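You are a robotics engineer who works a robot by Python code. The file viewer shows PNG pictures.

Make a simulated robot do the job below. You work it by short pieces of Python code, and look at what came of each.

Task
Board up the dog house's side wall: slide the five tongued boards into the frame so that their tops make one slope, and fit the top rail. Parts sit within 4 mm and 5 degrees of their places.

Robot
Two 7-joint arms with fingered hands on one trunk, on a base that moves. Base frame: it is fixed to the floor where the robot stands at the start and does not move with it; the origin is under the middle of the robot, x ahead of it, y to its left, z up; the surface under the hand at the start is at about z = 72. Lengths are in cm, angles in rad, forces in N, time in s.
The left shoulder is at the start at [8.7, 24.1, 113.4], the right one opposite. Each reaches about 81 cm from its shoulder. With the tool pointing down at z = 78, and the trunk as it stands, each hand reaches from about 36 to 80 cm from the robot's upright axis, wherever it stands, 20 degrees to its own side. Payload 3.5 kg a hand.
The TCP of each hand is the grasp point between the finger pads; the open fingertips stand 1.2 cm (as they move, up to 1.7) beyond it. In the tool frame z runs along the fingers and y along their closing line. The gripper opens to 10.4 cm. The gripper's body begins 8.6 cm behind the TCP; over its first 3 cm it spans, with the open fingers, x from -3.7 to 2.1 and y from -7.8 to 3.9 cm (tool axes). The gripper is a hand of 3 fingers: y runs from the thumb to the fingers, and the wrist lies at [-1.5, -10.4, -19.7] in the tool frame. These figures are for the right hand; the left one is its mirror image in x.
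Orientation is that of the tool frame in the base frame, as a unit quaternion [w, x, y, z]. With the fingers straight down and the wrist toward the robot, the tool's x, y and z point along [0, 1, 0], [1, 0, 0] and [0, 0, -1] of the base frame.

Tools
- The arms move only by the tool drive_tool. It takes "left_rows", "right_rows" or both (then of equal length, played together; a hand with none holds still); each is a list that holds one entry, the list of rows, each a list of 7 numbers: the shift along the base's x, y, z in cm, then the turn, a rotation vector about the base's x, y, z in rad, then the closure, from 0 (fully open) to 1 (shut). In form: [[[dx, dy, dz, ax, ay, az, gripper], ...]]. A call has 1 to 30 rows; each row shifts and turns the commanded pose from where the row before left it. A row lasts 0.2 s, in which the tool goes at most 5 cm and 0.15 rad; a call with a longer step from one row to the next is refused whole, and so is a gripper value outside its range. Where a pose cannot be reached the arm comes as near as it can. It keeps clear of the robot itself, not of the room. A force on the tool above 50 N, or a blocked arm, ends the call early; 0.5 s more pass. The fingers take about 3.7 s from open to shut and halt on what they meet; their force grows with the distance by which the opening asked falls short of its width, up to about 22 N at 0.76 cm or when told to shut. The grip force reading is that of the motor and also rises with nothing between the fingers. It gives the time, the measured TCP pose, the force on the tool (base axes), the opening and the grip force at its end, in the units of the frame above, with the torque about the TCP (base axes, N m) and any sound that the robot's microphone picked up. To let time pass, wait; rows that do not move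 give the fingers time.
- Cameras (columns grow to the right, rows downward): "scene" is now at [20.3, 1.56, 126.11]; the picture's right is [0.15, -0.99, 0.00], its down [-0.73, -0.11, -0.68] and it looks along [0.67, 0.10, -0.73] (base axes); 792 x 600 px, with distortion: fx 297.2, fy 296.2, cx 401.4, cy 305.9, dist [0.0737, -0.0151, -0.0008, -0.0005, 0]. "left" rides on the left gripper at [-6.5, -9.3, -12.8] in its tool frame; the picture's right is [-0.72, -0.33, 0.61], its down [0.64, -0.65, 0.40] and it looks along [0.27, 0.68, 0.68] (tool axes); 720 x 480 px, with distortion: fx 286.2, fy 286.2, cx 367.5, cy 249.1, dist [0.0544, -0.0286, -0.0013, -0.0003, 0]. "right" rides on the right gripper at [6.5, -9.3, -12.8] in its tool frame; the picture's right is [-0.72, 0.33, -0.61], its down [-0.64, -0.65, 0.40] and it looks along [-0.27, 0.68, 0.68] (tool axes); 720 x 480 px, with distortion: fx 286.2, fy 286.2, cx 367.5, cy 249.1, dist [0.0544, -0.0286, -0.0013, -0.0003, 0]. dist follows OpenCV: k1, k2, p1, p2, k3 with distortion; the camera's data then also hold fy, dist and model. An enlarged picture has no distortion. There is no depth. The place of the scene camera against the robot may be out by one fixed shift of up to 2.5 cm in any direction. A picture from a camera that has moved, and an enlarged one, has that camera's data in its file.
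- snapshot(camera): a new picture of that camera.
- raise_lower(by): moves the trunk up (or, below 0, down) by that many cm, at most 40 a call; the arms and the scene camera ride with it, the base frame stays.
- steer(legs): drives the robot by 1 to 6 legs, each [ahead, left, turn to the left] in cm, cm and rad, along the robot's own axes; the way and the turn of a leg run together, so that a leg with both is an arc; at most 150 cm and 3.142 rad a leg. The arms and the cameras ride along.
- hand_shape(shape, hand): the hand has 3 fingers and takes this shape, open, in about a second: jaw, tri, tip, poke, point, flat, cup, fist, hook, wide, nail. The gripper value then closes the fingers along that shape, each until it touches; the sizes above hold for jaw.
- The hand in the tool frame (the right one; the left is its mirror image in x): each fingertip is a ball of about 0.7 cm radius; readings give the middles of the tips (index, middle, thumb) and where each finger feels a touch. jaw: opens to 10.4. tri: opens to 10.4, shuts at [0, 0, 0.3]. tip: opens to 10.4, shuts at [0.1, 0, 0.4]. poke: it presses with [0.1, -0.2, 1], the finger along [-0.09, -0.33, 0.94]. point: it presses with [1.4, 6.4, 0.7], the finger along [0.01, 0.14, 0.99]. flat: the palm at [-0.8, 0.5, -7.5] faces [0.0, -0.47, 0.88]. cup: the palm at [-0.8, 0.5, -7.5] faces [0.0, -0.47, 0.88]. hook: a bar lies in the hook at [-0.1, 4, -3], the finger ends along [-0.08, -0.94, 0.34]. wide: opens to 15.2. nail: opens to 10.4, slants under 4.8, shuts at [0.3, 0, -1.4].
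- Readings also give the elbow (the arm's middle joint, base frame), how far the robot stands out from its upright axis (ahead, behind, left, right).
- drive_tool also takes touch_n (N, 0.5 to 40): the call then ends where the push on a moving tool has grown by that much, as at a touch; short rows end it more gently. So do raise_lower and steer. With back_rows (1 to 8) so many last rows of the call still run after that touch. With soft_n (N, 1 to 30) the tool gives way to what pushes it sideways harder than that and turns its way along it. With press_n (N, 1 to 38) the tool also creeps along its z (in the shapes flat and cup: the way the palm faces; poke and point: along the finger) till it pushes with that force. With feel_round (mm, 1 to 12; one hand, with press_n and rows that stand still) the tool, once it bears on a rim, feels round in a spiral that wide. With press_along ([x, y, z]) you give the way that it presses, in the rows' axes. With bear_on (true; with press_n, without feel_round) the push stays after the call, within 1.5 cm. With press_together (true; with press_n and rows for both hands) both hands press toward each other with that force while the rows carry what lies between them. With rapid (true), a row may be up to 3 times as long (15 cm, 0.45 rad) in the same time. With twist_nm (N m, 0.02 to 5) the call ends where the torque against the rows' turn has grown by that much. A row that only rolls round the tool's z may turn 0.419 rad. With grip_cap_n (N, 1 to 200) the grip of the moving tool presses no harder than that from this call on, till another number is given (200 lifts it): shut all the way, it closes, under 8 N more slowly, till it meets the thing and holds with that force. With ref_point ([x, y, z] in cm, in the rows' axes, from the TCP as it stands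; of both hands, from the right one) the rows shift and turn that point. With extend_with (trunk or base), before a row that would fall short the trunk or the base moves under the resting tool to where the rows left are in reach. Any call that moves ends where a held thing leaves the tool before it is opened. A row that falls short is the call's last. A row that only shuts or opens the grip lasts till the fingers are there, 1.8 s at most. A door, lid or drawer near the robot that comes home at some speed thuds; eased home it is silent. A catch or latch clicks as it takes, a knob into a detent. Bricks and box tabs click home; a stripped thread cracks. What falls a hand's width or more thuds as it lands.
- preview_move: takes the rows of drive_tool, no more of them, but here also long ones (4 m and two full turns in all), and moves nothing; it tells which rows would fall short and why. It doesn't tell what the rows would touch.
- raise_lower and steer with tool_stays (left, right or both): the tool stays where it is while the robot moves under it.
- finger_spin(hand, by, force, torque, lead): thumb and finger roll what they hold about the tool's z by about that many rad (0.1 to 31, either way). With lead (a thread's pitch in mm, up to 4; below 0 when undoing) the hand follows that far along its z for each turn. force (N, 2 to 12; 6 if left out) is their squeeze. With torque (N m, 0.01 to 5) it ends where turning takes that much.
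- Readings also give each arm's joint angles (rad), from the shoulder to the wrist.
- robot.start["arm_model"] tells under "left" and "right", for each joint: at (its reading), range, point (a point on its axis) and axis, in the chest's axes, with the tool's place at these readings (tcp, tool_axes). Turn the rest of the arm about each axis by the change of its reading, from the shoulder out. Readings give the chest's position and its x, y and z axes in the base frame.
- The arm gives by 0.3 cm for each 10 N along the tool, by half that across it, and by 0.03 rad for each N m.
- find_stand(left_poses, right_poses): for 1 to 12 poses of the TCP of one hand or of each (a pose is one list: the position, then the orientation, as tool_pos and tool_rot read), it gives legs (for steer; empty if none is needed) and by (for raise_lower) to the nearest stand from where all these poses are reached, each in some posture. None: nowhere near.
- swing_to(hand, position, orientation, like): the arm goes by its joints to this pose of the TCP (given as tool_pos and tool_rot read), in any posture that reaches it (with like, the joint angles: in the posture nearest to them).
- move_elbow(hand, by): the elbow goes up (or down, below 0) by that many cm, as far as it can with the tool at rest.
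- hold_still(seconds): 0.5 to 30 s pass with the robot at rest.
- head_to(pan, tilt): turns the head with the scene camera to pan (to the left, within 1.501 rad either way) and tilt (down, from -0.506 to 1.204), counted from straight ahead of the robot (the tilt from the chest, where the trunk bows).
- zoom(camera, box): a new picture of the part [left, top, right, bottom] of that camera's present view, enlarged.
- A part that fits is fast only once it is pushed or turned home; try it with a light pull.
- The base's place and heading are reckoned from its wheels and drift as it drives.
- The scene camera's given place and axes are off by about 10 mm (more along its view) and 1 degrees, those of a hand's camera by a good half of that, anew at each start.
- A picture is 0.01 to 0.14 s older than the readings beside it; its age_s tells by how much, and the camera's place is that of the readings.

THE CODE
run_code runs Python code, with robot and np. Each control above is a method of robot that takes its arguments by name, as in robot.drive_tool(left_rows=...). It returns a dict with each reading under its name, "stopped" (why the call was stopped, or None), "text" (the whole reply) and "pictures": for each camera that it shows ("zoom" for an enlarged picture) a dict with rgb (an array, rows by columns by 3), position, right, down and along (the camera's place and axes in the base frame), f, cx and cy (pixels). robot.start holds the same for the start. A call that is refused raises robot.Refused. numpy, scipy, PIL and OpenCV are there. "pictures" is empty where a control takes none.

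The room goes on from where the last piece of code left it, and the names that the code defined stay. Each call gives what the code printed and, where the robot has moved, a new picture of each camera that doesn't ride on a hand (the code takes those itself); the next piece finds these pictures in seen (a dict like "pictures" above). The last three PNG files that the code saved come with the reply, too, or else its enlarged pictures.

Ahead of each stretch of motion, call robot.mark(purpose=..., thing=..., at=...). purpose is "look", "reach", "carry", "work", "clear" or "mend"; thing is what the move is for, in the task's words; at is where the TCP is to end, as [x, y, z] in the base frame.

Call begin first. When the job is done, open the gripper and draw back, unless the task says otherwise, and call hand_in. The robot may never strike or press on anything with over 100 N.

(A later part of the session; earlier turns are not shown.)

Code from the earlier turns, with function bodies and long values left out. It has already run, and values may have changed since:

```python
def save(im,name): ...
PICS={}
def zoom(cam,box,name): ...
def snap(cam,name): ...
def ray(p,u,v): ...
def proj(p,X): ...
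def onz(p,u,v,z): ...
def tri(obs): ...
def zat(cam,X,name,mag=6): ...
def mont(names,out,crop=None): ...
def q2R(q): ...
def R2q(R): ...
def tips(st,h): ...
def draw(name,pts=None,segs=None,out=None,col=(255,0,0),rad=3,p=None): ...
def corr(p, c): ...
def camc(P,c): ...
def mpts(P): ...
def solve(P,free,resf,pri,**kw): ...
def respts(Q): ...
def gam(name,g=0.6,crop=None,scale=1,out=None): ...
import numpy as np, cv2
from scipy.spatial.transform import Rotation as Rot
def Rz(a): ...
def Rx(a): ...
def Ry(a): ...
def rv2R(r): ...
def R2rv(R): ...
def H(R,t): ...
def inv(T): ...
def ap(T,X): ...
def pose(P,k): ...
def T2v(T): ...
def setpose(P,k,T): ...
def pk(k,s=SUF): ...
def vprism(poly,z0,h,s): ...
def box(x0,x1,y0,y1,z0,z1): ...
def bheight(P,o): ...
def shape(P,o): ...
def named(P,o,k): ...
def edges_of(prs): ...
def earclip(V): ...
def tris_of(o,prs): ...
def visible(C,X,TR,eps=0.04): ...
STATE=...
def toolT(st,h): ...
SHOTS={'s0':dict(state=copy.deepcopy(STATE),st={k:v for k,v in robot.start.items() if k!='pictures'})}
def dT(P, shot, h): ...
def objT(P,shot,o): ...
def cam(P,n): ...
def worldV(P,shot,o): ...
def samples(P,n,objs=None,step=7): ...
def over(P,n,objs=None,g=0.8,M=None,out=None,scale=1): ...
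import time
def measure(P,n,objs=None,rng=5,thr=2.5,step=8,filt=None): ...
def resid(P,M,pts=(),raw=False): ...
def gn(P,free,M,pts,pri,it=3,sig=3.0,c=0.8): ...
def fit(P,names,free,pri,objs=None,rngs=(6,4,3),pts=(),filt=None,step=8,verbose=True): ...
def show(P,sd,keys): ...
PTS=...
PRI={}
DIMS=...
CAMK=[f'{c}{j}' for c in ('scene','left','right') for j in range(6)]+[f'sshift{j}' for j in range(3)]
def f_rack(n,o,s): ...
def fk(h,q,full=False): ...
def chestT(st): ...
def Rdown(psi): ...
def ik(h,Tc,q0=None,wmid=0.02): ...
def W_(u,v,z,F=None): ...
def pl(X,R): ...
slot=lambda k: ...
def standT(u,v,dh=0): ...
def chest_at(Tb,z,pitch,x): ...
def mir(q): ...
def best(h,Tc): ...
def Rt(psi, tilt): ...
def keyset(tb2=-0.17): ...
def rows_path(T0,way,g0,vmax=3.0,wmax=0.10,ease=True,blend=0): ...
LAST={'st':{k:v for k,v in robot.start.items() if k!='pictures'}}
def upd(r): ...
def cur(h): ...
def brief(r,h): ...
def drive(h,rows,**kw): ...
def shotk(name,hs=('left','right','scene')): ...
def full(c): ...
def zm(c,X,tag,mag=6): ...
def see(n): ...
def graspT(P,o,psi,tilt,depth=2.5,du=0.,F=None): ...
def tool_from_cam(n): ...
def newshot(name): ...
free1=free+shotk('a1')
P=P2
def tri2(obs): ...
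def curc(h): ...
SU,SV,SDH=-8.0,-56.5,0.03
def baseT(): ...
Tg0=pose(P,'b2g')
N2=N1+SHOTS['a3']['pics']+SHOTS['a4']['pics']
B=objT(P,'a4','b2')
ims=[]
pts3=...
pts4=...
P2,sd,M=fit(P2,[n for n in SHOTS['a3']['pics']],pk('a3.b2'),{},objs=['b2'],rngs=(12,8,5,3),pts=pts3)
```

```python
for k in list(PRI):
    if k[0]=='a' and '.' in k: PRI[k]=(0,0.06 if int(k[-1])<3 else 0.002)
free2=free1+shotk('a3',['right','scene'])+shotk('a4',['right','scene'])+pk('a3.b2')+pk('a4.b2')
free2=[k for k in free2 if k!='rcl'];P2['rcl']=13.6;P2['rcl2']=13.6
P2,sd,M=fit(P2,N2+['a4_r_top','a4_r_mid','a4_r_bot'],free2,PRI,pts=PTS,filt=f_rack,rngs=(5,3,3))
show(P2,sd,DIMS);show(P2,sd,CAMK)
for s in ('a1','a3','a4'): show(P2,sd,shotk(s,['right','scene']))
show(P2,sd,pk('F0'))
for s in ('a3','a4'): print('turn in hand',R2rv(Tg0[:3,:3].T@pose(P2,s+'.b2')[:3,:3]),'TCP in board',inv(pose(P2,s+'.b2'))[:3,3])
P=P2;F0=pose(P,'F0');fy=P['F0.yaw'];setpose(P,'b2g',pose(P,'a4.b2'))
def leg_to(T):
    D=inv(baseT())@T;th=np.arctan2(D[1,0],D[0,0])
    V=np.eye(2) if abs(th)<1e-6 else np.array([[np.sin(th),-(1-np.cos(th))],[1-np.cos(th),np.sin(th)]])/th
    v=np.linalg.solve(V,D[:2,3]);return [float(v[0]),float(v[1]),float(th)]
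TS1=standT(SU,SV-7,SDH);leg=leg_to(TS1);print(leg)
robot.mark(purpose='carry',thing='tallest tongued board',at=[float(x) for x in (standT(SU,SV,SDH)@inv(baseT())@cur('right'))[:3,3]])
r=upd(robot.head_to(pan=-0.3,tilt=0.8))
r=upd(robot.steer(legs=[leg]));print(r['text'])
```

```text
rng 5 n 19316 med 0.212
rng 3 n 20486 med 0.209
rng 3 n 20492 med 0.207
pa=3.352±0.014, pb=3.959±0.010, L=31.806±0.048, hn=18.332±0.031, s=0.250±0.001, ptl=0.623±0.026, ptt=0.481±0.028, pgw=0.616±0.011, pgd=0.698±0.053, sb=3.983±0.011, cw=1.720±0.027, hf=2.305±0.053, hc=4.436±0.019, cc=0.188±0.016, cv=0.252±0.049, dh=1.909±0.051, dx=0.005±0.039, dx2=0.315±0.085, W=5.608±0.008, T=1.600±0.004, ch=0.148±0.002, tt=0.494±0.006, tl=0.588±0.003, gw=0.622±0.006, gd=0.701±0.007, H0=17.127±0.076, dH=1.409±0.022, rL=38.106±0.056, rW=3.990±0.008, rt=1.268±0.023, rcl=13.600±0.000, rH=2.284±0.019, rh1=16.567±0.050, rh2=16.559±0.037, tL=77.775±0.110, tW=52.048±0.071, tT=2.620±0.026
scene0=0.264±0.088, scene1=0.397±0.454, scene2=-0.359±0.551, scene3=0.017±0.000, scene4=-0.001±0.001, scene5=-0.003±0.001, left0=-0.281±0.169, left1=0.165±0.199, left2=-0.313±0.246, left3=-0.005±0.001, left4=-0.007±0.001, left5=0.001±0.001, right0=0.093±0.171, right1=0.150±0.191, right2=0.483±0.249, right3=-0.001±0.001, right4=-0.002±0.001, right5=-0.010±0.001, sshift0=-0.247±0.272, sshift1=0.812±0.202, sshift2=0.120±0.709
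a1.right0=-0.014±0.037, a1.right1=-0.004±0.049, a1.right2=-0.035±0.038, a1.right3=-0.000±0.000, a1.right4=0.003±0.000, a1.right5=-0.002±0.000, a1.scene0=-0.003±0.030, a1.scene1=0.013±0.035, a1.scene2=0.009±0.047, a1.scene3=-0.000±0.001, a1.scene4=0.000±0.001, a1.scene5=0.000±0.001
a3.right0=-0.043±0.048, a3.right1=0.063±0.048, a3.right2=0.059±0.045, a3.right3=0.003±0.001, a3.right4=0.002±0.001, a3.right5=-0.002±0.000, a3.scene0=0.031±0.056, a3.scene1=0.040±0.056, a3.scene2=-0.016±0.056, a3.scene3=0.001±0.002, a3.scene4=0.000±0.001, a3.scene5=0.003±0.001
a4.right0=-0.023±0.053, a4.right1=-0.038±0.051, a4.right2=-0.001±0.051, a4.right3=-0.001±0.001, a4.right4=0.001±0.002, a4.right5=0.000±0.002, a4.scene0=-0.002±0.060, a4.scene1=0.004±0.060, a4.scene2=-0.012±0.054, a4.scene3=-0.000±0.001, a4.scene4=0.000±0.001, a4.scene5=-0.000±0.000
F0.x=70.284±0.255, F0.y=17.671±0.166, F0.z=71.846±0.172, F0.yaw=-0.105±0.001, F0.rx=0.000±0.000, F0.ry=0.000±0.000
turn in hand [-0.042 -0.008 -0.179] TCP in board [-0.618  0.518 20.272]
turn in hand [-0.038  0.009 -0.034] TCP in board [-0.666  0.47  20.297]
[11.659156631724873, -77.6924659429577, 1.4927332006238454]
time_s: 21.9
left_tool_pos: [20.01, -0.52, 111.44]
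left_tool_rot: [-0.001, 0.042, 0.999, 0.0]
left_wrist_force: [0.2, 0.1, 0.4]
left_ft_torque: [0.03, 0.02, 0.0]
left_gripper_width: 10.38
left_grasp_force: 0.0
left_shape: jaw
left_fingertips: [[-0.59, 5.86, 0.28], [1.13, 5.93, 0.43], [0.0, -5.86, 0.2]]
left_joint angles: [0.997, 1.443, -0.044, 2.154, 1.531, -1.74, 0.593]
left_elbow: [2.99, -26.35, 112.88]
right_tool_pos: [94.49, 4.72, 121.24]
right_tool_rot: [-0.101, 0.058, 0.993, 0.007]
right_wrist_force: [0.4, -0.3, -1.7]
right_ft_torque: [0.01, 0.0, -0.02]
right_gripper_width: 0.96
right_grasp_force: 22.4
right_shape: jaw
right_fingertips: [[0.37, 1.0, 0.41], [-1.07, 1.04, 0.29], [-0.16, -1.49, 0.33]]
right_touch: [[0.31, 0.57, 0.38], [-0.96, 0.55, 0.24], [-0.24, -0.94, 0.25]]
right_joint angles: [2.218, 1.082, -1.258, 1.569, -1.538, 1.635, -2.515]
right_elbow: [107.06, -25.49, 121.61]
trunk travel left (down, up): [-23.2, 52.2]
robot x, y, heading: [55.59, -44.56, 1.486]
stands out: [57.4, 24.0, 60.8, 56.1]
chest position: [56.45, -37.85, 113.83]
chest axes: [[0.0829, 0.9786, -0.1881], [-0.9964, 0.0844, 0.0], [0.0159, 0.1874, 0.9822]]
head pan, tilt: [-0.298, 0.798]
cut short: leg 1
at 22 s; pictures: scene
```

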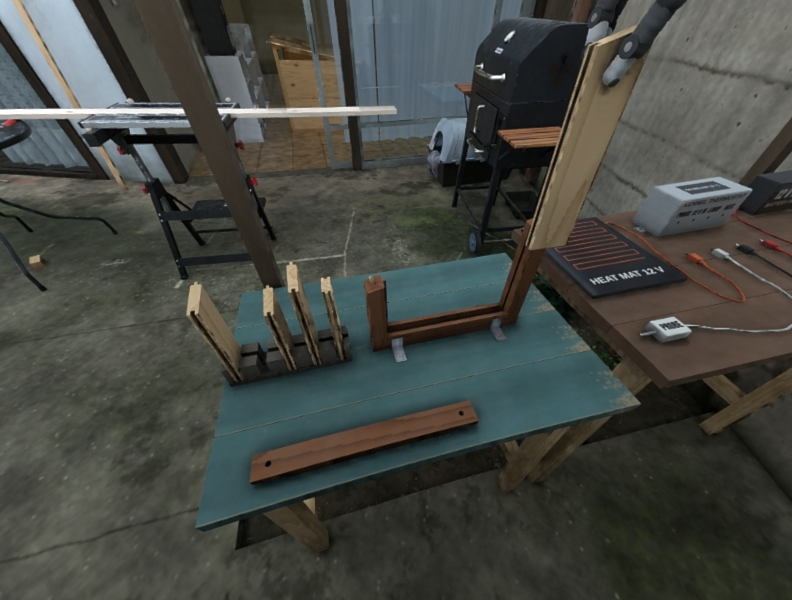

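```python
print(r['stopped'])
setpose(P,'F1',pose(P,'F0'));STATE['F']='F1'
_ns2=newshot
def newshot(name):
    _ns2(name)
    for o,(par,k) in list(SHOTS[name]['state']['obj'].items()):
        if par!='F':
            setpose(P,f'{name}.{o}',pose(P,k));SHOTS[name]['state']['obj'][o]=(par,f'{name}.{o}')
newshot('c1')
STAT=['frame','table','rail','b1','b3','b4','b5']
P2,sd,M=fit(P,[full('scene')],pk('F1',('x','y','yaw')),{},objs=STAT,rngs=(12,8,6,4,3,2),step=3,filt=f_rack);show(P2,sd,pk('F1'))
over(P2,full('scene'));over(P2,full('right'));over(P2,full('left'))
```

```text
None
rng 12 n 512 med 1.388
rng 8 n 560 med 0.876
rng 6 n 606 med 0.612
rng 4 n 642 med 0.298
rng 3 n 735 med 0.216
rng 2 n 997 med 0.175
F1.x=70.991±0.032, F1.y=15.904±0.024, F1.z=71.846±0.000, F1.yaw=-0.130±0.001, F1.rx=0.000±0.000, F1.ry=0.000±0.000
at 22 s; pictures: o_c1_scene.png, o_c1_right.png, o_c1_left.png
```

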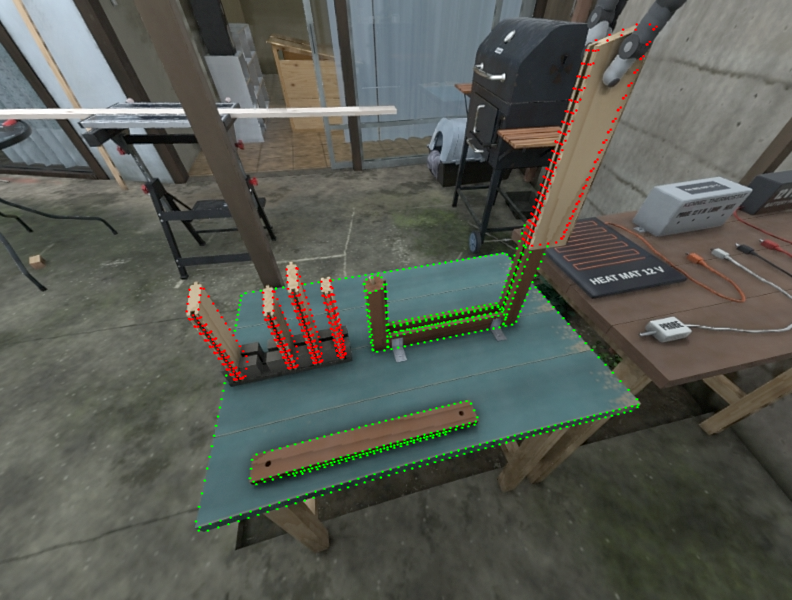

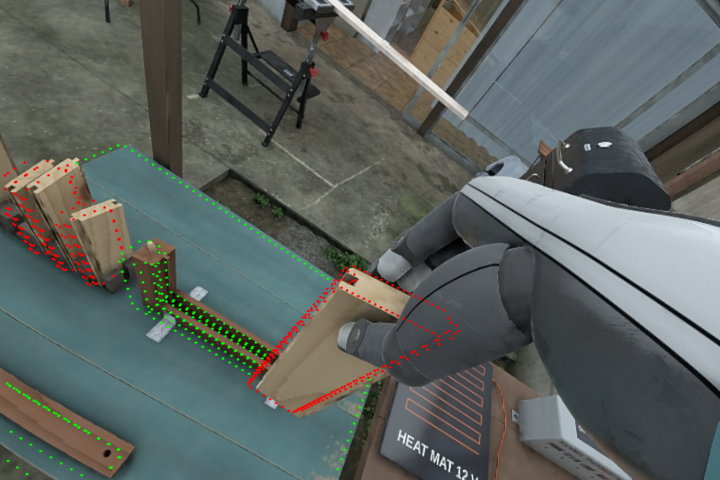

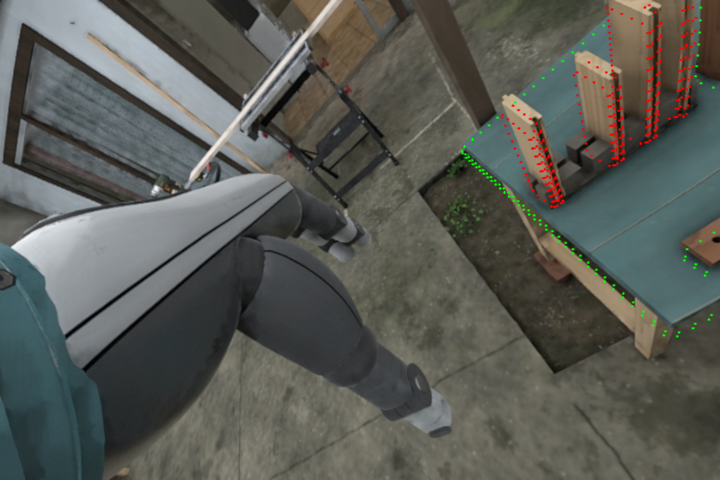

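```python
for c in ('right','left'):
    P3,sd,M=fit(P2,[full(c)],pk('F1',('x','y','yaw')),{},objs=STAT,rngs=(12,8,6,4,3,2),step=3,filt=f_rack,verbose=False);show(P3,sd,pk('F1'));print(PICS[full(c)]['age_s'],np.median(np.abs(resid(P3,M,raw=True))))
```

```text
F1.x=72.017±0.046, F1.y=16.828±0.031, F1.z=71.846±0.000, F1.yaw=-0.130±0.002, F1.rx=0.000±0.000, F1.ry=0.000±0.000
0.116 0.1857444547394862
F1.x=72.282±0.041, F1.y=16.882±0.055, F1.z=71.846±0.000, F1.yaw=-0.130±0.003, F1.rx=0.000±0.000, F1.ry=0.000±0.000
0.132 0.2886800639773298
at 22 s; pictures: none, as the robot has not moved
```

```python
P=P2;P['F1.x']=72.0;P['F1.y']=16.85
for j in range(2): P[f'wshift{j}']=P[f'sshift{j}'];P[f'sshift{j}']=0.;PRI[f'wshift{j}']=(0,1.0);PRI[f'sshift{j}']=(0,0.3)
CAMK+=['wshift0','wshift1']
_cam=cam
def cam(P,n):
    q=_cam(P,n)
    if PICS[n]['cam']=='scene': q['position']=q['position']+np.array([P['wshift0'],P['wshift1'],0])
    return q
F0=pose(P,'F1');fy=P['F1.yaw']
TS=standT(SU,SV,SDH);leg=leg_to(TS);print(leg)
robot.mark(purpose='carry',thing='tallest tongued board',at=[float(x) for x in (TS@inv(baseT())@cur('right'))[:3,3]])
r=upd(robot.steer(legs=[leg]));print('\n'.join(l for l in r['text'].split('\n') if not l.startswith('left')))
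```

```text
[6.505925013798307, -0.5382066325333928, -0.015495706847809638]
time_s: 23.4
right_tool_pos: [96.46, 10.49, 121.21]
right_tool_rot: [-0.102, 0.066, 0.993, 0.007]
right_wrist_force: [0.3, -0.2, -0.9]
right_ft_torque: [0.01, 0.02, 0.0]
right_gripper_width: 0.96
right_grasp_force: 22.1
right_shape: jaw
right_fingertips: [[0.37, 1.0, 0.41], [-1.07, 1.04, 0.29], [-0.16, -1.49, 0.33]]
right_touch: [[0.22, 0.61, 0.32], [-1.0, 0.51, 0.36], [-0.24, -0.98, 0.29]]
right_joint angles: [2.218, 1.082, -1.258, 1.569, -1.538, 1.635, -2.515]
right_elbow: [108.42, -19.75, 121.63]
trunk travel left (down, up): [-23.2, 52.2]
robot x, y, heading: [56.79, -37.88, 1.469]
stands out: [57.3, 24.0, 60.8, 56.1]
chest position: [57.62, -31.36, 113.77]
chest axes: [[0.0995, 0.9772, -0.1875], [-0.9949, 0.1013, 0.0], [0.019, 0.1865, 0.9823]]
head pan, tilt: [-0.298, 0.798]
at 23 s; pictures: scene
```

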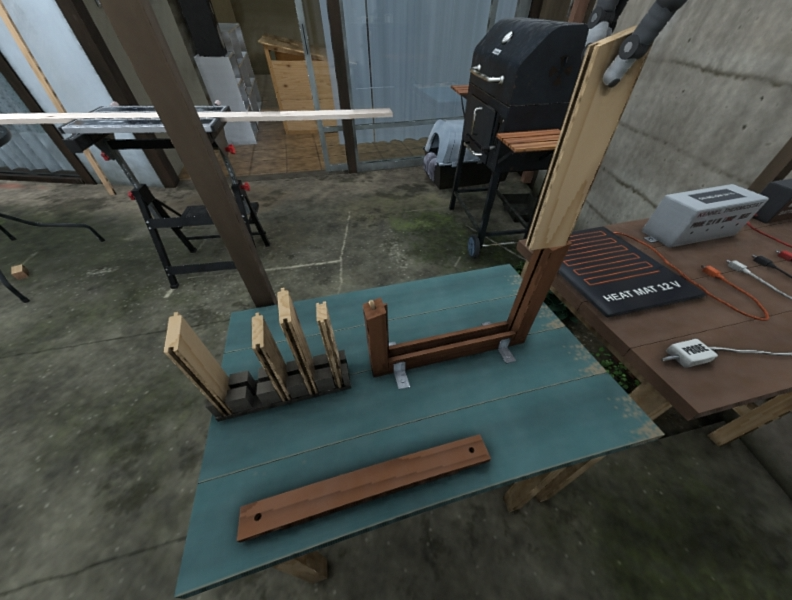

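```python
setpose(P,'F2',pose(P,'F1'));STATE['F']='F2'
newshot('c2')
def turn_about(T,pivot,rv):  # in the object's own axes
    R=rv2R(rv);return T@H(R,np.array(pivot)-R@np.array(pivot))
def score(P,names,o):
    M=sum([measure(P,n,[o],3,step=8) for n in names],[])
    if not M: return 0
    r=resid(P,M,raw=True);w=np.concatenate([m['w'] for m in M]);return float((w*np.exp(-(r/0.9)**2)).sum())
def init_held(P,shot,o,names,starts=None):
    k=f'{shot}.{o}';T0=pose(P,k);piv=inv(T0)[:3,3];res=[]
    if starts is None: starts=[(a,b,c) for a in (0,-0.04,0.04) for b in (0,-0.03,0.03) for c in (0,-0.1,0.1)]
    for rv in starts:
        Q=dict(P);setpose(Q,k,turn_about(T0,piv,rv))
        try:
            Q,_,_=fit(Q,names,pk(k),{kk:(Q[kk],0.5 if i<3 else 0.05) for i,kk in enumerate(pk(k))},objs=[o],rngs=(14,9,5,3),step=14,verbose=False)
            res.append((score(Q,names,o),rv,Q))
        except Exception as e: pass
    res.sort(key=lambda a:-a[0]);print('init scores',[round(a[0]) for a in res[:8]]);return res[0][2]
def held_pics(h,o,scene=True):
    B=objT(P,LAST['shot'],o);hh=bheight(P,o)
    ns=[zm(h,ap(B,[0,0,hh-2.5]),'top',4),zm(h,ap(B,[0,0,hh*0.5]),'mid',3),zm(h,ap(B,[0,0,1]),'bot',5)]
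    ss=[]
    if scene: ss=[zm('scene',ap(B,[0,0,hh-4]),'top',5),zm('scene',ap(B,[0,0,hh*0.5]),'mid',5),zm('scene',ap(B,[0.5,0,0]),'bot',6)]
    return [n for n in ns if n],[n for n in ss if n]
hn_,sn_=held_pics('right','b2')
t=time.time()
P2=init_held(P,'c2','b2',hn_[1:2]);print(time.time()-t)
P2,sd,M=fit(P2,hn_,pk('c2.b2'),{},objs=['b2'],rngs=(5,3))
P2,sd,M=fit(P2,[full('scene'),full('right'),full('left')],pk('F2',('x','y','yaw'))+['wshift0','wshift1'],{},objs=STAT,rngs=(6,4,3,2),step=3,filt=f_rack);show(P2,sd,pk('F2')+['wshift0','wshift1'])
P=P2;F0=pose(P,'F2');fy=P['F2.yaw']
for c,L in dict(scene=[('b1',(-28,0,14),5),('b4',(-13,0,13),5),('np',(1,0,10),6),('sill',(15,0,4),5),('fp',(30,0,12),5),('ra',(-20,-21,2),6),('rb',(9,-21,2),6),('c4',(42,-23,0),5)],
                right=[('np',(0,0,12),5),('b4',(-12,0,15),5),('sill',(12,0,3),5),('rb',(9,-21,2),6)],left=[('b1',(-28,0,14),4),('b3',(-17,0,13),4),('c2',(-31,22,0),5),('c1',(-28,-22,0),4)]).items():
    for tag,X,mg in L: zm(c,W_(*X),tag,mg)
N3=N2+['a4_r_top','a4_r_mid','a4_r_bot']+SHOTS['c2']['pics']
for k in shotk('c2'): PRI[k]=(0,0.06 if int(k[-1])<3 else 0.002)
free3=free2+shotk('c2')+pk('F2',('x','y','yaw'))+['wshift0','wshift1','rcl','rcl2']+pk('c2.b2')+['F2.z']
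PRI['F2.z']=(P['F0.z'],0.2)
P2,sd,M=fit(P,SHOTS['c2']['pics'],shotk('c2')+pk('c2.b2'),{k:(0,0.4 if int(k[-1])<3 else 0.006) for k in shotk('c2')},filt=f_rack,rngs=(8,5,3))
show(P2,sd,shotk('c2'))
M=sum([measure(P2,n,None,4,filt=f_rack) for n in N3],[])
P2,sd=gn(P2,free3,M,PTS,PRI,c=3);P2,sd=gn(P2,free3,M,PTS,PRI,c=1)
P2,sd,M=fit(P2,N3,free3,PRI,pts=PTS,filt=f_rack,rngs=(4,3))
show(P2,sd,DIMS+['rcl2']);show(P2,sd,CAMK);show(P2,sd,shotk('c2'));show(P2,sd,pk('F0')+pk('F2'))
print('turn in hand',R2rv(Tg0[:3,:3].T@pose(P2,'c2.b2')[:3,:3]),'TCP in board',inv(pose(P2,'c2.b2'))[:3,3])
print('board in frame',T2v(inv(pose(P2,'F2'))@objT(P2,'c2','b2')))
over(P2,'c2_s_bot');over(P2,'c2_r_bot');over(P2,'c2_s_np')
```

```text
init scores [98, 98, 96, 95, 86, 84, 82, 81]
4.661935806274414
rng 5 n 370 med 0.393
rng 3 n 353 med 0.337
rng 6 n 1252 med 0.372
rng 4 n 1498 med 0.315
rng 3 n 1602 med 0.299
rng 2 n 1859 med 0.282
F2.x=72.266±0.024, F2.y=16.850±0.020, F2.z=71.846±0.000, F2.yaw=-0.130±0.001, F2.rx=0.000±0.000, F2.ry=0.000±0.000, wshift0=0.441±0.038, wshift1=0.825±0.030
rng 8 n 7314 med 0.318
rng 5 n 7973 med 0.304
rng 3 n 8409 med 0.298
c2.left0=0.008±0.017, c2.left1=0.125±0.025, c2.left2=0.037±0.026, c2.left3=-0.002±0.001, c2.left4=-0.000±0.000, c2.left5=0.000±0.000, c2.right0=0.002±0.022, c2.right1=0.110±0.018, c2.right2=-0.088±0.018, c2.right3=-0.003±0.000, c2.right4=0.000±0.001, c2.right5=-0.000±0.000, c2.scene0=0.043±0.013, c2.scene1=0.068±0.012, c2.scene2=0.001±0.019, c2.scene3=-0.001±0.000, c2.scene4=0.001±0.000, c2.scene5=0.001±0.000
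rng 4 n 25501 med 0.275
rng 3 n 26046 med 0.261
pa=3.371±0.010, pb=3.960±0.009, L=31.808±0.043, hn=18.334±0.029, s=0.250±0.000, ptl=0.608±0.013, ptt=0.486±0.016, pgw=0.611±0.010, pgd=0.709±0.057, sb=3.985±0.008, cw=1.746±0.016, hf=2.259±0.033, hc=4.438±0.015, cc=0.182±0.009, cv=0.189±0.032, dh=1.923±0.055, dx=0.018±0.041, dx2=0.293±0.090, W=5.608±0.008, T=1.603±0.003, ch=0.148±0.002, tt=0.496±0.006, tl=0.587±0.003, gw=0.626±0.005, gd=0.702±0.007, H0=17.129±0.061, dH=1.395±0.016, rL=38.108±0.052, rW=3.989±0.007, rt=1.280±0.021, rcl=13.767±0.067, rH=2.291±0.020, rh1=16.588±0.052, rh2=16.546±0.039, tL=77.748±0.103, tW=52.026±0.068, tT=2.644±0.029, rcl2=7.677±30.000
scene0=0.020±0.100, scene1=0.302±0.452, scene2=-0.483±0.546, scene3=0.013±0.000, scene4=-0.002±0.001, scene5=-0.004±0.001, left0=-0.338±0.148, left1=0.229±0.164, left2=-0.250±0.187, left3=-0.005±0.001, left4=-0.007±0.001, left5=0.001±0.001, right0=0.002±0.150, right1=0.079±0.160, right2=0.490±0.187, right3=-0.001±0.001, right4=-0.002±0.001, right5=-0.010±0.001, sshift0=-0.013±0.205, sshift1=-0.219±0.161, sshift2=0.092±0.701, wshift0=0.385±0.064, wshift1=0.827±0.078
c2.left0=0.012±0.049, c2.left1=0.003±0.054, c2.left2=0.081±0.042, c2.left3=-0.002±0.001, c2.left4=-0.000±0.001, c2.left5=0.000±0.001, c2.right0=-0.020±0.048, c2.right1=-0.008±0.053, c2.right2=-0.008±0.043, c2.right3=-0.003±0.000, c2.right4=0.000±0.001, c2.right5=-0.000±0.001, c2.scene0=0.007±0.060, c2.scene1=0.005±0.060, c2.scene2=-0.080±0.042, c2.scene3=0.002±0.000, c2.scene4=-0.001±0.000, c2.scene5=0.000±0.001
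F0.x=70.291±0.201, F0.y=17.766±0.147, F0.z=71.830±0.127, F0.yaw=-0.105±0.001, F0.rx=0.000±0.000, F0.ry=0.000±0.000, F2.x=72.154±0.152, F2.y=16.757±0.203, F2.z=71.923±0.128, F2.yaw=-0.130±0.001, F2.rx=0.000±0.000, F2.ry=0.000±0.000
turn in hand [-0.033 -0.028 -0.076] TCP in board [-0.576  0.464 20.411]
board in frame [25.871 -4.202 29.105 -0.077 -0.034 -0.025]
at 23 s; pictures: o_c2_s_bot.png, o_c2_r_bot.png, o_c2_s_np.png
```

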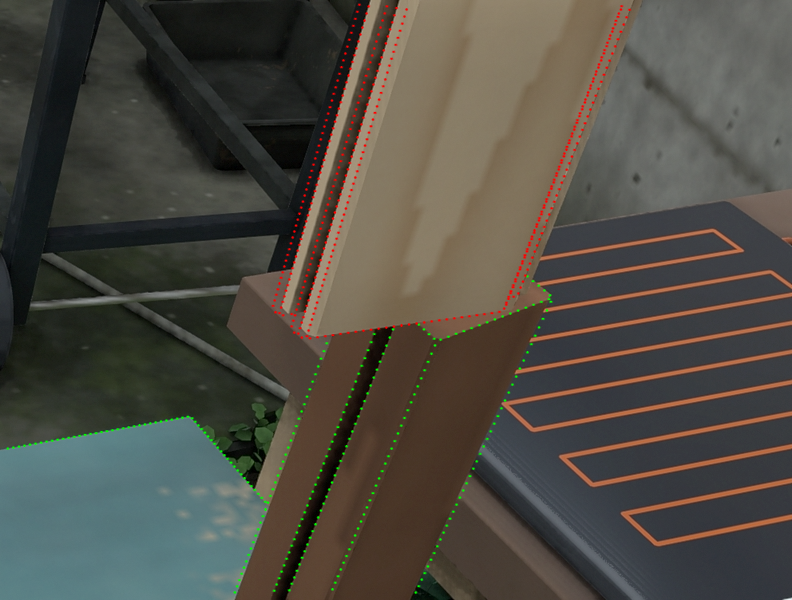

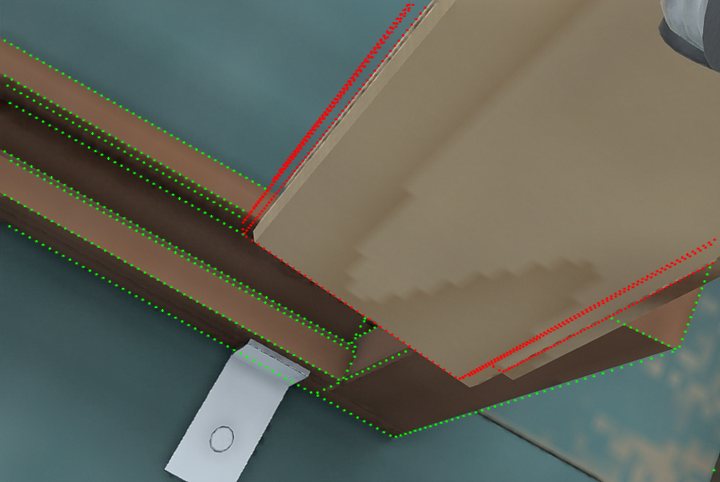

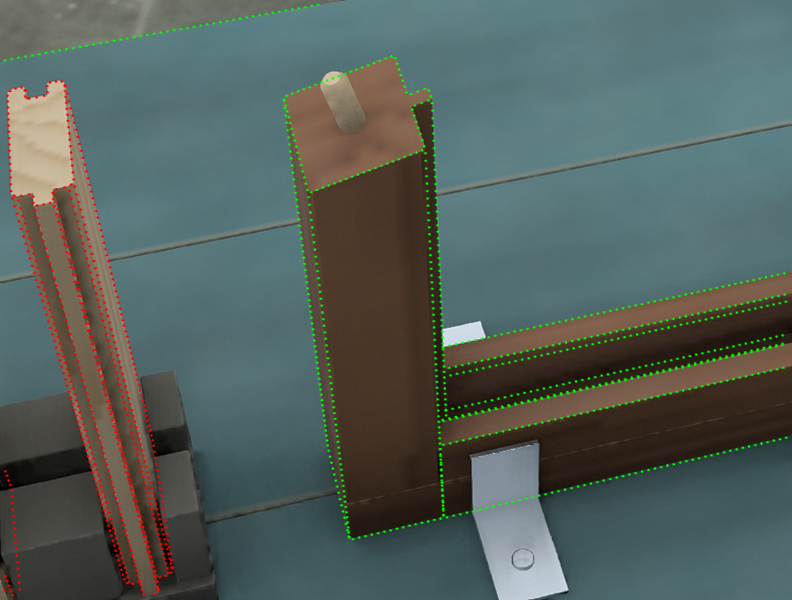

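```python
def grads(n,sg):
    p=PICS[n];key=f'g{sg}'
    if key not in p:
        im=np.sqrt(p['rgb'].astype(np.float32)/255)*255;im=cv2.GaussianBlur(im,(0,0),1.0)
        gx=cv2.Sobel(im,cv2.CV_32F,1,0,ksize=3)/8;gy=cv2.Sobel(im,cv2.CV_32F,0,1,ksize=3)/8
        mag=np.sqrt((gx**2+gy**2).sum(2))+1e-6;out=[]
        for a in np.arange(16)*np.pi/16:
            g=np.linalg.norm(gx*np.cos(a)+gy*np.sin(a),axis=2)
            out.append(cv2.GaussianBlur((np.minimum(g,8)/8*(g/mag)**8).astype(np.float32),(0,0),sg)*max(1,sg/1.5))
        p[key]=np.array(out,np.float16)
    return p[key]
def search(P,shot,o,names,sig=(0.08,0.08,0.08,0.03,0.03,0.08),piv=None,N=1500,seed=0):
    k=SHOTS[shot]['state']['obj'][o][1];T0=pose(P,k);Tw=objT(P,shot,o)
    piv=inv(T0)[:3,3] if piv is None else np.array(piv,float);rg=np.random.default_rng(seed);D=[]
    for n in names:
        s=samples(P,n,[o],step=14).get(o)
        if s is None: continue
        a=np.round(np.arctan2(s['nrm'][:,1],s['nrm'][:,0])%np.pi/np.pi*16).astype(int)%16
        V=np.vstack(shape(P,o));lng=np.linalg.norm(V[s['I']]-V[s['J']],axis=1)>10
        D.append((n,cam(P,n),ap(inv(Tw),s['X'])-piv,a,np.where(lng,1.,3.)))
    def ev(Z,sg):
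        R=Rot.from_rotvec(Z[:,3:]).as_matrix();sc=np.zeros(len(Z))
        for n,c,X,a,w in D:
            Y=np.einsum('nij,kj->nki',R,X)+piv+Z[:,None,:3];uv=proj(c,ap(Tw,Y.reshape(-1,3))).reshape(len(Z),-1,2)
            G=grads(n,sg);u=np.round(uv[...,0]).astype(int).clip(0,G.shape[2]-1);v=np.round(uv[...,1]).astype(int).clip(0,G.shape[1]-1)
            sc+=G[a[None],v,u].astype(np.float32)@w
        return sc
    sig=np.array(sig);Z=rg.normal(size=(3*N,6))*sig;Z[0]=0
    for it,(sg,f) in enumerate(((4,0.3),(4,0.2),(2,0.12),(2,0.08),(1,0.05),(1,0.03),(1,0.02))):
        sc=ev(Z,sg);top=Z[np.argsort(-sc)[:40 if it<3 else 12]]
        Z=top[rg.integers(len(top),size=N)]+rg.normal(size=(N,6))*sig*f*np.array([2,2,2,1,1,1.5]);Z[:len(top)]=top
    z=top[0];Q=dict(P);setpose(Q,k,T0@H(np.eye(3),z[:3])@turn_about(np.eye(4),piv,z[3:]));print('search',z,round(float(sc.max())))
    for n in names:
        for key in ('g1','g2','g4'): PICS[n].pop(key,None)
    return Q
t=time.time()
P3=search(P2,'c2','b2',hn_+sn_);print(time.time()-t)
P3,sd,M=fit(P3,hn_+sn_,pk('c2.b2'),{},objs=['b2'],rngs=(4,3))
print('turn in hand',R2rv(Tg0[:3,:3].T@pose(P3,'c2.b2')[:3,:3]),'TCP in board',inv(pose(P3,'c2.b2'))[:3,3])
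print('board in frame',T2v(inv(pose(P3,'F2'))@objT(P3,'c2','b2')))
over(P3,'c2_s_bot');over(P3,'c2_r_bot');over(P3,'c2_s_top')
```

```text
search [ 0.251  0.009  0.043 -0.002 -0.    -0.   ] 1039
5.628115177154541
rng 4 n 1318 med 0.372
rng 3 n 1340 med 0.367
turn in hand [-0.034 -0.028 -0.077] TCP in board [-0.826  0.46  20.358]
board in frame [26.123 -4.236 29.166 -0.078 -0.035 -0.026]
at 23 s; pictures: o_c2_s_bot.png, o_c2_r_bot.png, o_c2_s_top.png
```

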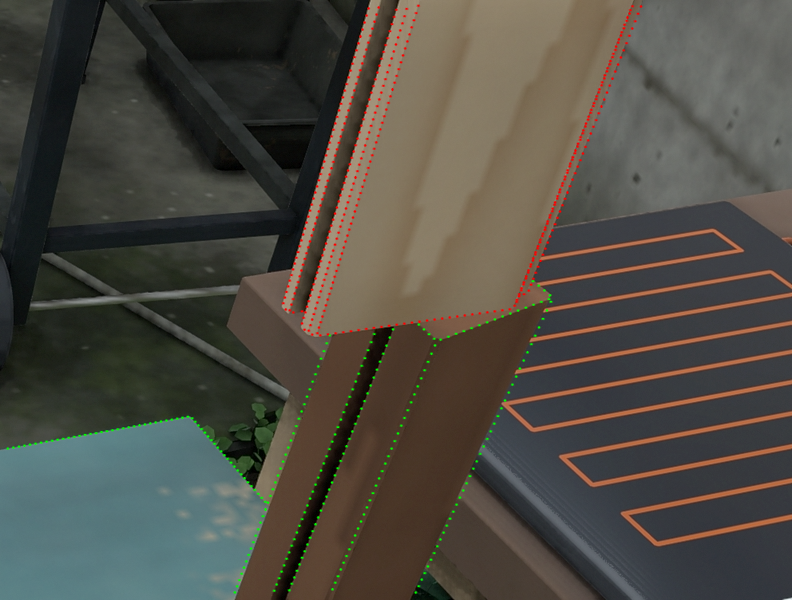

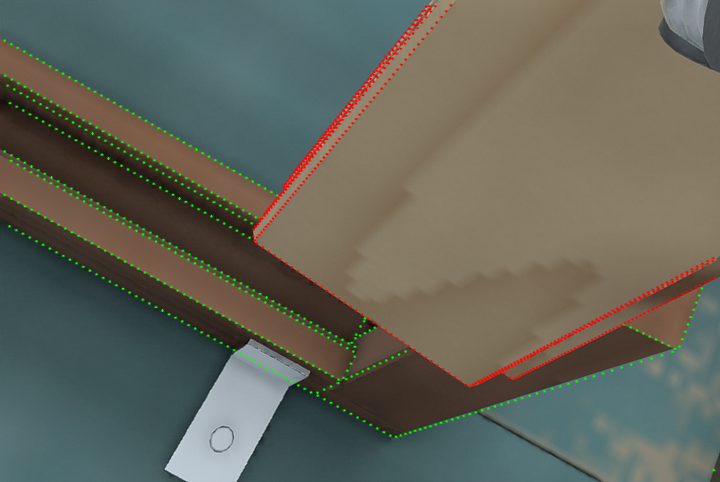

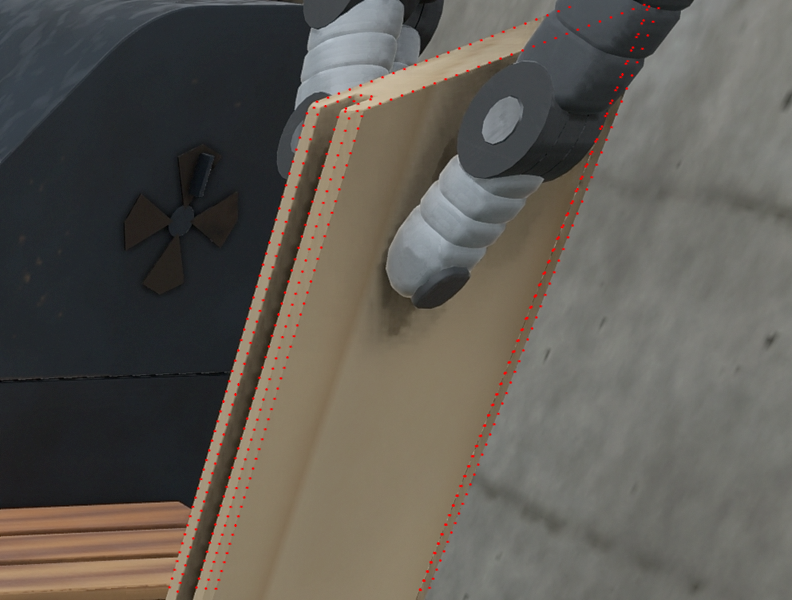

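```python
P3['rcl2']=13.5;PRI['rcl2']=(13.6,0.5);PRI['rcl']=(13.6,0.5)
for j in range(2): PRI[f'sshift{j}']=(0,0.02)
P3,sd,M=fit(P3,N3,free3,PRI,pts=PTS,filt=f_rack,rngs=(5,3,3))
show(P3,sd,DIMS+['rcl2']);show(P3,sd,CAMK);show(P3,sd,shotk('c2'));show(P3,sd,pk('F0')+pk('F2'))
def resrep(P,M,pref=''):
    for n in dict.fromkeys(m['n'] for m in M):
        if n.startswith(pref): print(n,' '.join(f"{m['o']}:{len(m['t'])}/{np.median(np.abs(resid(P,[m],raw=True))):.2f}" for m in M if m['n']==n))
resrep(P3,M)
print('TCP in board',inv(pose(P3,'c2.b2'))[:3,3],'board in frame',T2v(inv(pose(P3,'F2'))@objT(P3,'c2','b2')))
over(P3,'c2_s_ra');over(P3,'c2_s_rb');over(P3,'c2_s_fp')
```

```text
rng 5 n 25652 med 0.274
rng 3 n 26601 med 0.255
rng 3 n 26468 med 0.253
pa=3.368±0.010, pb=3.960±0.009, L=31.801±0.042, hn=18.333±0.028, s=0.250±0.000, ptl=0.608±0.013, ptt=0.488±0.016, pgw=0.611±0.010, pgd=0.709±0.057, sb=3.983±0.008, cw=1.744±0.016, hf=2.263±0.033, hc=4.440±0.015, cc=0.183±0.009, cv=0.194±0.032, dh=1.922±0.055, dx=0.018±0.040, dx2=0.294±0.090, W=5.608±0.008, T=1.601±0.003, ch=0.148±0.002, tt=0.496±0.006, tl=0.588±0.003, gw=0.623±0.005, gd=0.702±0.006, H0=17.111±0.059, dH=1.412±0.015, rL=38.101±0.051, rW=3.989±0.007, rt=1.275±0.022, rcl=13.761±0.067, rH=2.290±0.018, rh1=16.584±0.052, rh2=16.542±0.039, tL=77.733±0.101, tW=52.018±0.067, tT=2.644±0.029, rcl2=13.398±0.143
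scene0=0.074±0.095, scene1=0.248±0.448, scene2=-0.577±0.541, scene3=0.013±0.000, scene4=-0.001±0.001, scene5=-0.004±0.001, left0=-0.448±0.117, left1=0.319±0.092, left2=-0.207±0.112, left3=-0.004±0.001, left4=-0.007±0.001, left5=0.002±0.001, right0=-0.114±0.110, right1=-0.006±0.100, right2=0.447±0.108, right3=-0.001±0.001, right4=-0.001±0.001, right5=-0.009±0.001, sshift0=-0.000±0.020, sshift1=-0.004±0.020, sshift2=-0.025±0.690, wshift0=0.367±0.064, wshift1=0.819±0.077
c2.left0=0.008±0.049, c2.left1=0.000±0.053, c2.left2=0.093±0.042, c2.left3=-0.001±0.001, c2.left4=-0.000±0.001, c2.left5=0.000±0.001, c2.right0=-0.028±0.047, c2.right1=-0.017±0.053, c2.right2=-0.053±0.040, c2.right3=-0.003±0.000, c2.right4=0.001±0.001, c2.right5=-0.000±0.001, c2.scene0=0.020±0.059, c2.scene1=0.017±0.059, c2.scene2=-0.050±0.042, c2.scene3=0.002±0.000, c2.scene4=-0.001±0.000, c2.scene5=-0.000±0.001
F0.x=70.280±0.100, F0.y=17.896±0.094, F0.z=71.837±0.124, F0.yaw=-0.106±0.001, F0.rx=0.000±0.000, F0.ry=0.000±0.000, F2.x=72.003±0.088, F2.y=16.738±0.094, F2.z=71.950±0.126, F2.yaw=-0.130±0.001, F2.rx=0.000±0.000, F2.ry=0.000±0.000
s_np frame:435/0.40 table:122/0.38 b4:39/0.86 b5:48/1.00
l_np frame:402/0.30 table:12/0.26 b4:32/0.22 b5:65/0.27
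r_np frame:366/0.35 b4:2/0.64 b5:66/0.41
s_fp frame:119/0.61
l_fp frame:194/0.25 table:6/0.06
r_fp frame:162/0.31 table:13/0.04
s_ra frame:64/0.32 table:92/1.06 rail:97/0.68
l_ra table:72/0.46 rail:140/0.19 b5:2/0.30
r_ra table:88/0.06 rail:132/0.12
s_rb table:47/0.32 rail:78/0.27
r_rb table:38/0.33 rail:97/0.26
l_rail table:55/0.14 rail:163/0.09 b2:27/0.25 b3:2/0.37 b4:34/0.22
s_b45 frame:265/0.28 table:87/0.37 b2:26/1.05 b3:13/1.86 b4:104/0.82 b5:84/1.16
l_b45 frame:151/0.43 rail:6/0.21 b2:2/0.48 b3:16/0.31 b4:155/0.24 b5:118/0.18
r_b45 frame:83/0.55 b3:5/0.05 b4:176/0.40 b5:165/0.36
s_b23 frame:66/0.44 table:53/0.31 b1:20/1.54 b2:112/1.47 b3:92/0.37 b4:163/0.71 b5:91/1.26
l_b23 b2:159/0.24 b3:102/0.31 b4:126/0.30 b5:2/0.23
r_b23 b2:128/0.21 b3:140/0.22 b4:44/0.37
s_b1 table:3/1.26 b1:126/1.21 b2:145/1.41 b3:107/0.37 b4:41/0.90 b5:3/1.83
l_b1 b1:150/0.39 b2:40/0.30
r_b1 table:2/0.10 b1:129/0.22 b2:122/0.30 b3:58/0.19
s_c1 table:23/0.84
r_c1 table:59/0.45 rail:21/0.21
r_c4 table:97/0.06 rail:8/0.05
s_c2 table:40/0.53
l_c2 table:92/0.49
s_c4 table:103/1.14
r_foot b1:6/0.62 b2:155/0.34 b3:93/0.22 b4:34/0.25
l_foot b1:182/0.34 b2:178/0.30 b3:80/0.27 b4:13/0.39
r_ch frame:485/0.20 table:35/0.25
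s_fr1 frame:358/0.31 table:51/0.54 rail:23/0.86 b2:7/1.84 b3:11/1.47 b4:92/0.84 b5:81/1.17
l_fr frame:219/0.25 table:96/0.45 rail:36/0.17 b2:20/0.46 b3:26/0.39 b4:62/0.31 b5:56/0.30
r_fr frame:346/0.41 table:107/0.30 b4:51/0.22 b5:64/0.13
l_rack frame:93/0.34 table:7/0.11 rail:75/0.11 b1:65/0.45 b2:119/0.29 b3:78/0.19 b4:101/0.29 b5:70/0.28
r_rack frame:119/0.32 table:1/0.56 rail:5/0.27 b1:33/0.22 b2:109/0.16 b3:84/0.15 b4:99/0.18 b5:66/0.14
a1_r_b1 table:10/0.07 b1:194/0.28 b2:82/0.23
a1_r_b2 b2:154/0.23 b3:108/0.34 b4:79/0.53 b5:7/0.32
a1_r_np frame:247/0.22 table:28/0.08 b4:68/0.42 b5:69/0.16
a1_r_fp frame:155/0.19 table:16/0.04
a1_r_c2 table:51/0.11
a1_r_c3 frame:81/0.12 table:114/0.10
a1_r_rail table:28/0.20 rail:96/0.13
a1_r_ft table:12/0.11 b1:194/0.37 b2:71/0.22
a1_l_tips frame:16/0.93 rail:10/0.07 b1:15/0.11 b2:98/0.21 b3:82/0.18 b4:155/0.23 b5:98/0.27
a1_s_tips frame:9/0.30 table:61/0.26 b1:3/1.48 b2:65/1.64 b3:57/0.42 b4:147/0.74 b5:31/1.27
a3_r_top b2:147/0.14
a3_r_mid b2:242/0.16
a3_r_bot b2:249/0.16
a3_s_bot b2:52/0.57
a3_r_b1 table:138/0.13 rail:64/0.06
a3_r_np frame:230/0.45 table:6/0.30 b5:1/0.66
a3_r_fp frame:188/1.11 table:44/0.18
a3_r_rail table:70/0.60 rail:121/0.17
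a3_r_rail2 frame:4/0.97 table:101/0.14 rail:142/0.08
a3_r_c4 table:145/0.21
a4_s_mid b2:106/1.97
a4_s_bot b2:86/1.80
a4_s_c1 table:60/0.33 rail:99/0.21
a4_s_rail table:130/0.15 rail:160/0.12
a4_r_top b2:187/0.16
a4_r_mid b2:308/0.14
a4_r_bot b2:301/0.15
c2_r_top table:24/0.09 b2:160/0.17
c2_r_mid frame:160/0.19 table:25/0.49 b2:215/0.17
c2_r_bot frame:289/0.24 table:1/1.18 b2:202/0.25
c2_s_top b2:244/0.27
c2_s_mid b2:325/0.27
c2_s_bot frame:128/0.45 table:43/0.24 b2:241/0.20
c2_s_b1 table:64/0.21 b1:292/0.25 b3:244/0.18 b4:30/0.14
c2_s_b4 frame:106/0.40 table:107/0.17 b1:14/0.19 b3:273/0.15 b4:335/0.12 b5:253/0.21
c2_s_np frame:402/0.22 table:36/0.24 b4:6/0.32 b5:333/0.22
c2_s_sill frame:601/0.18 table:21/0.03
c2_s_fp frame:480/0.34 table:100/0.13 b2:34/0.17
c2_s_ra table:64/0.30 rail:185/0.20
c2_s_rb table:100/0.38 rail:211/0.21
c2_s_c4 table:152/0.14
c2_r_np frame:285/0.35 b5:64/0.31
c2_r_b4 frame:51/0.54 b4:70/0.16 b5:149/0.19
c2_r_sill frame:509/0.22 b2:5/0.35
c2_r_rb rail:75/0.47
c2_l_b1 table:122/0.27 b1:251/0.25 b3:65/0.19
c2_l_b3 table:19/0.38 b1:71/0.20 b3:151/0.32 b4:153/0.28 b5:34/0.31
c2_l_c2 table:125/0.26 b1:77/0.18
c2_l_c1 table:75/0.19
TCP in board [-0.68   0.524 20.328] board in frame [26.123 -4.22  29.121 -0.076 -0.034 -0.026]
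at 23 s; pictures: o_c2_s_ra.png, o_c2_s_rb.png, o_c2_s_fp.png
```

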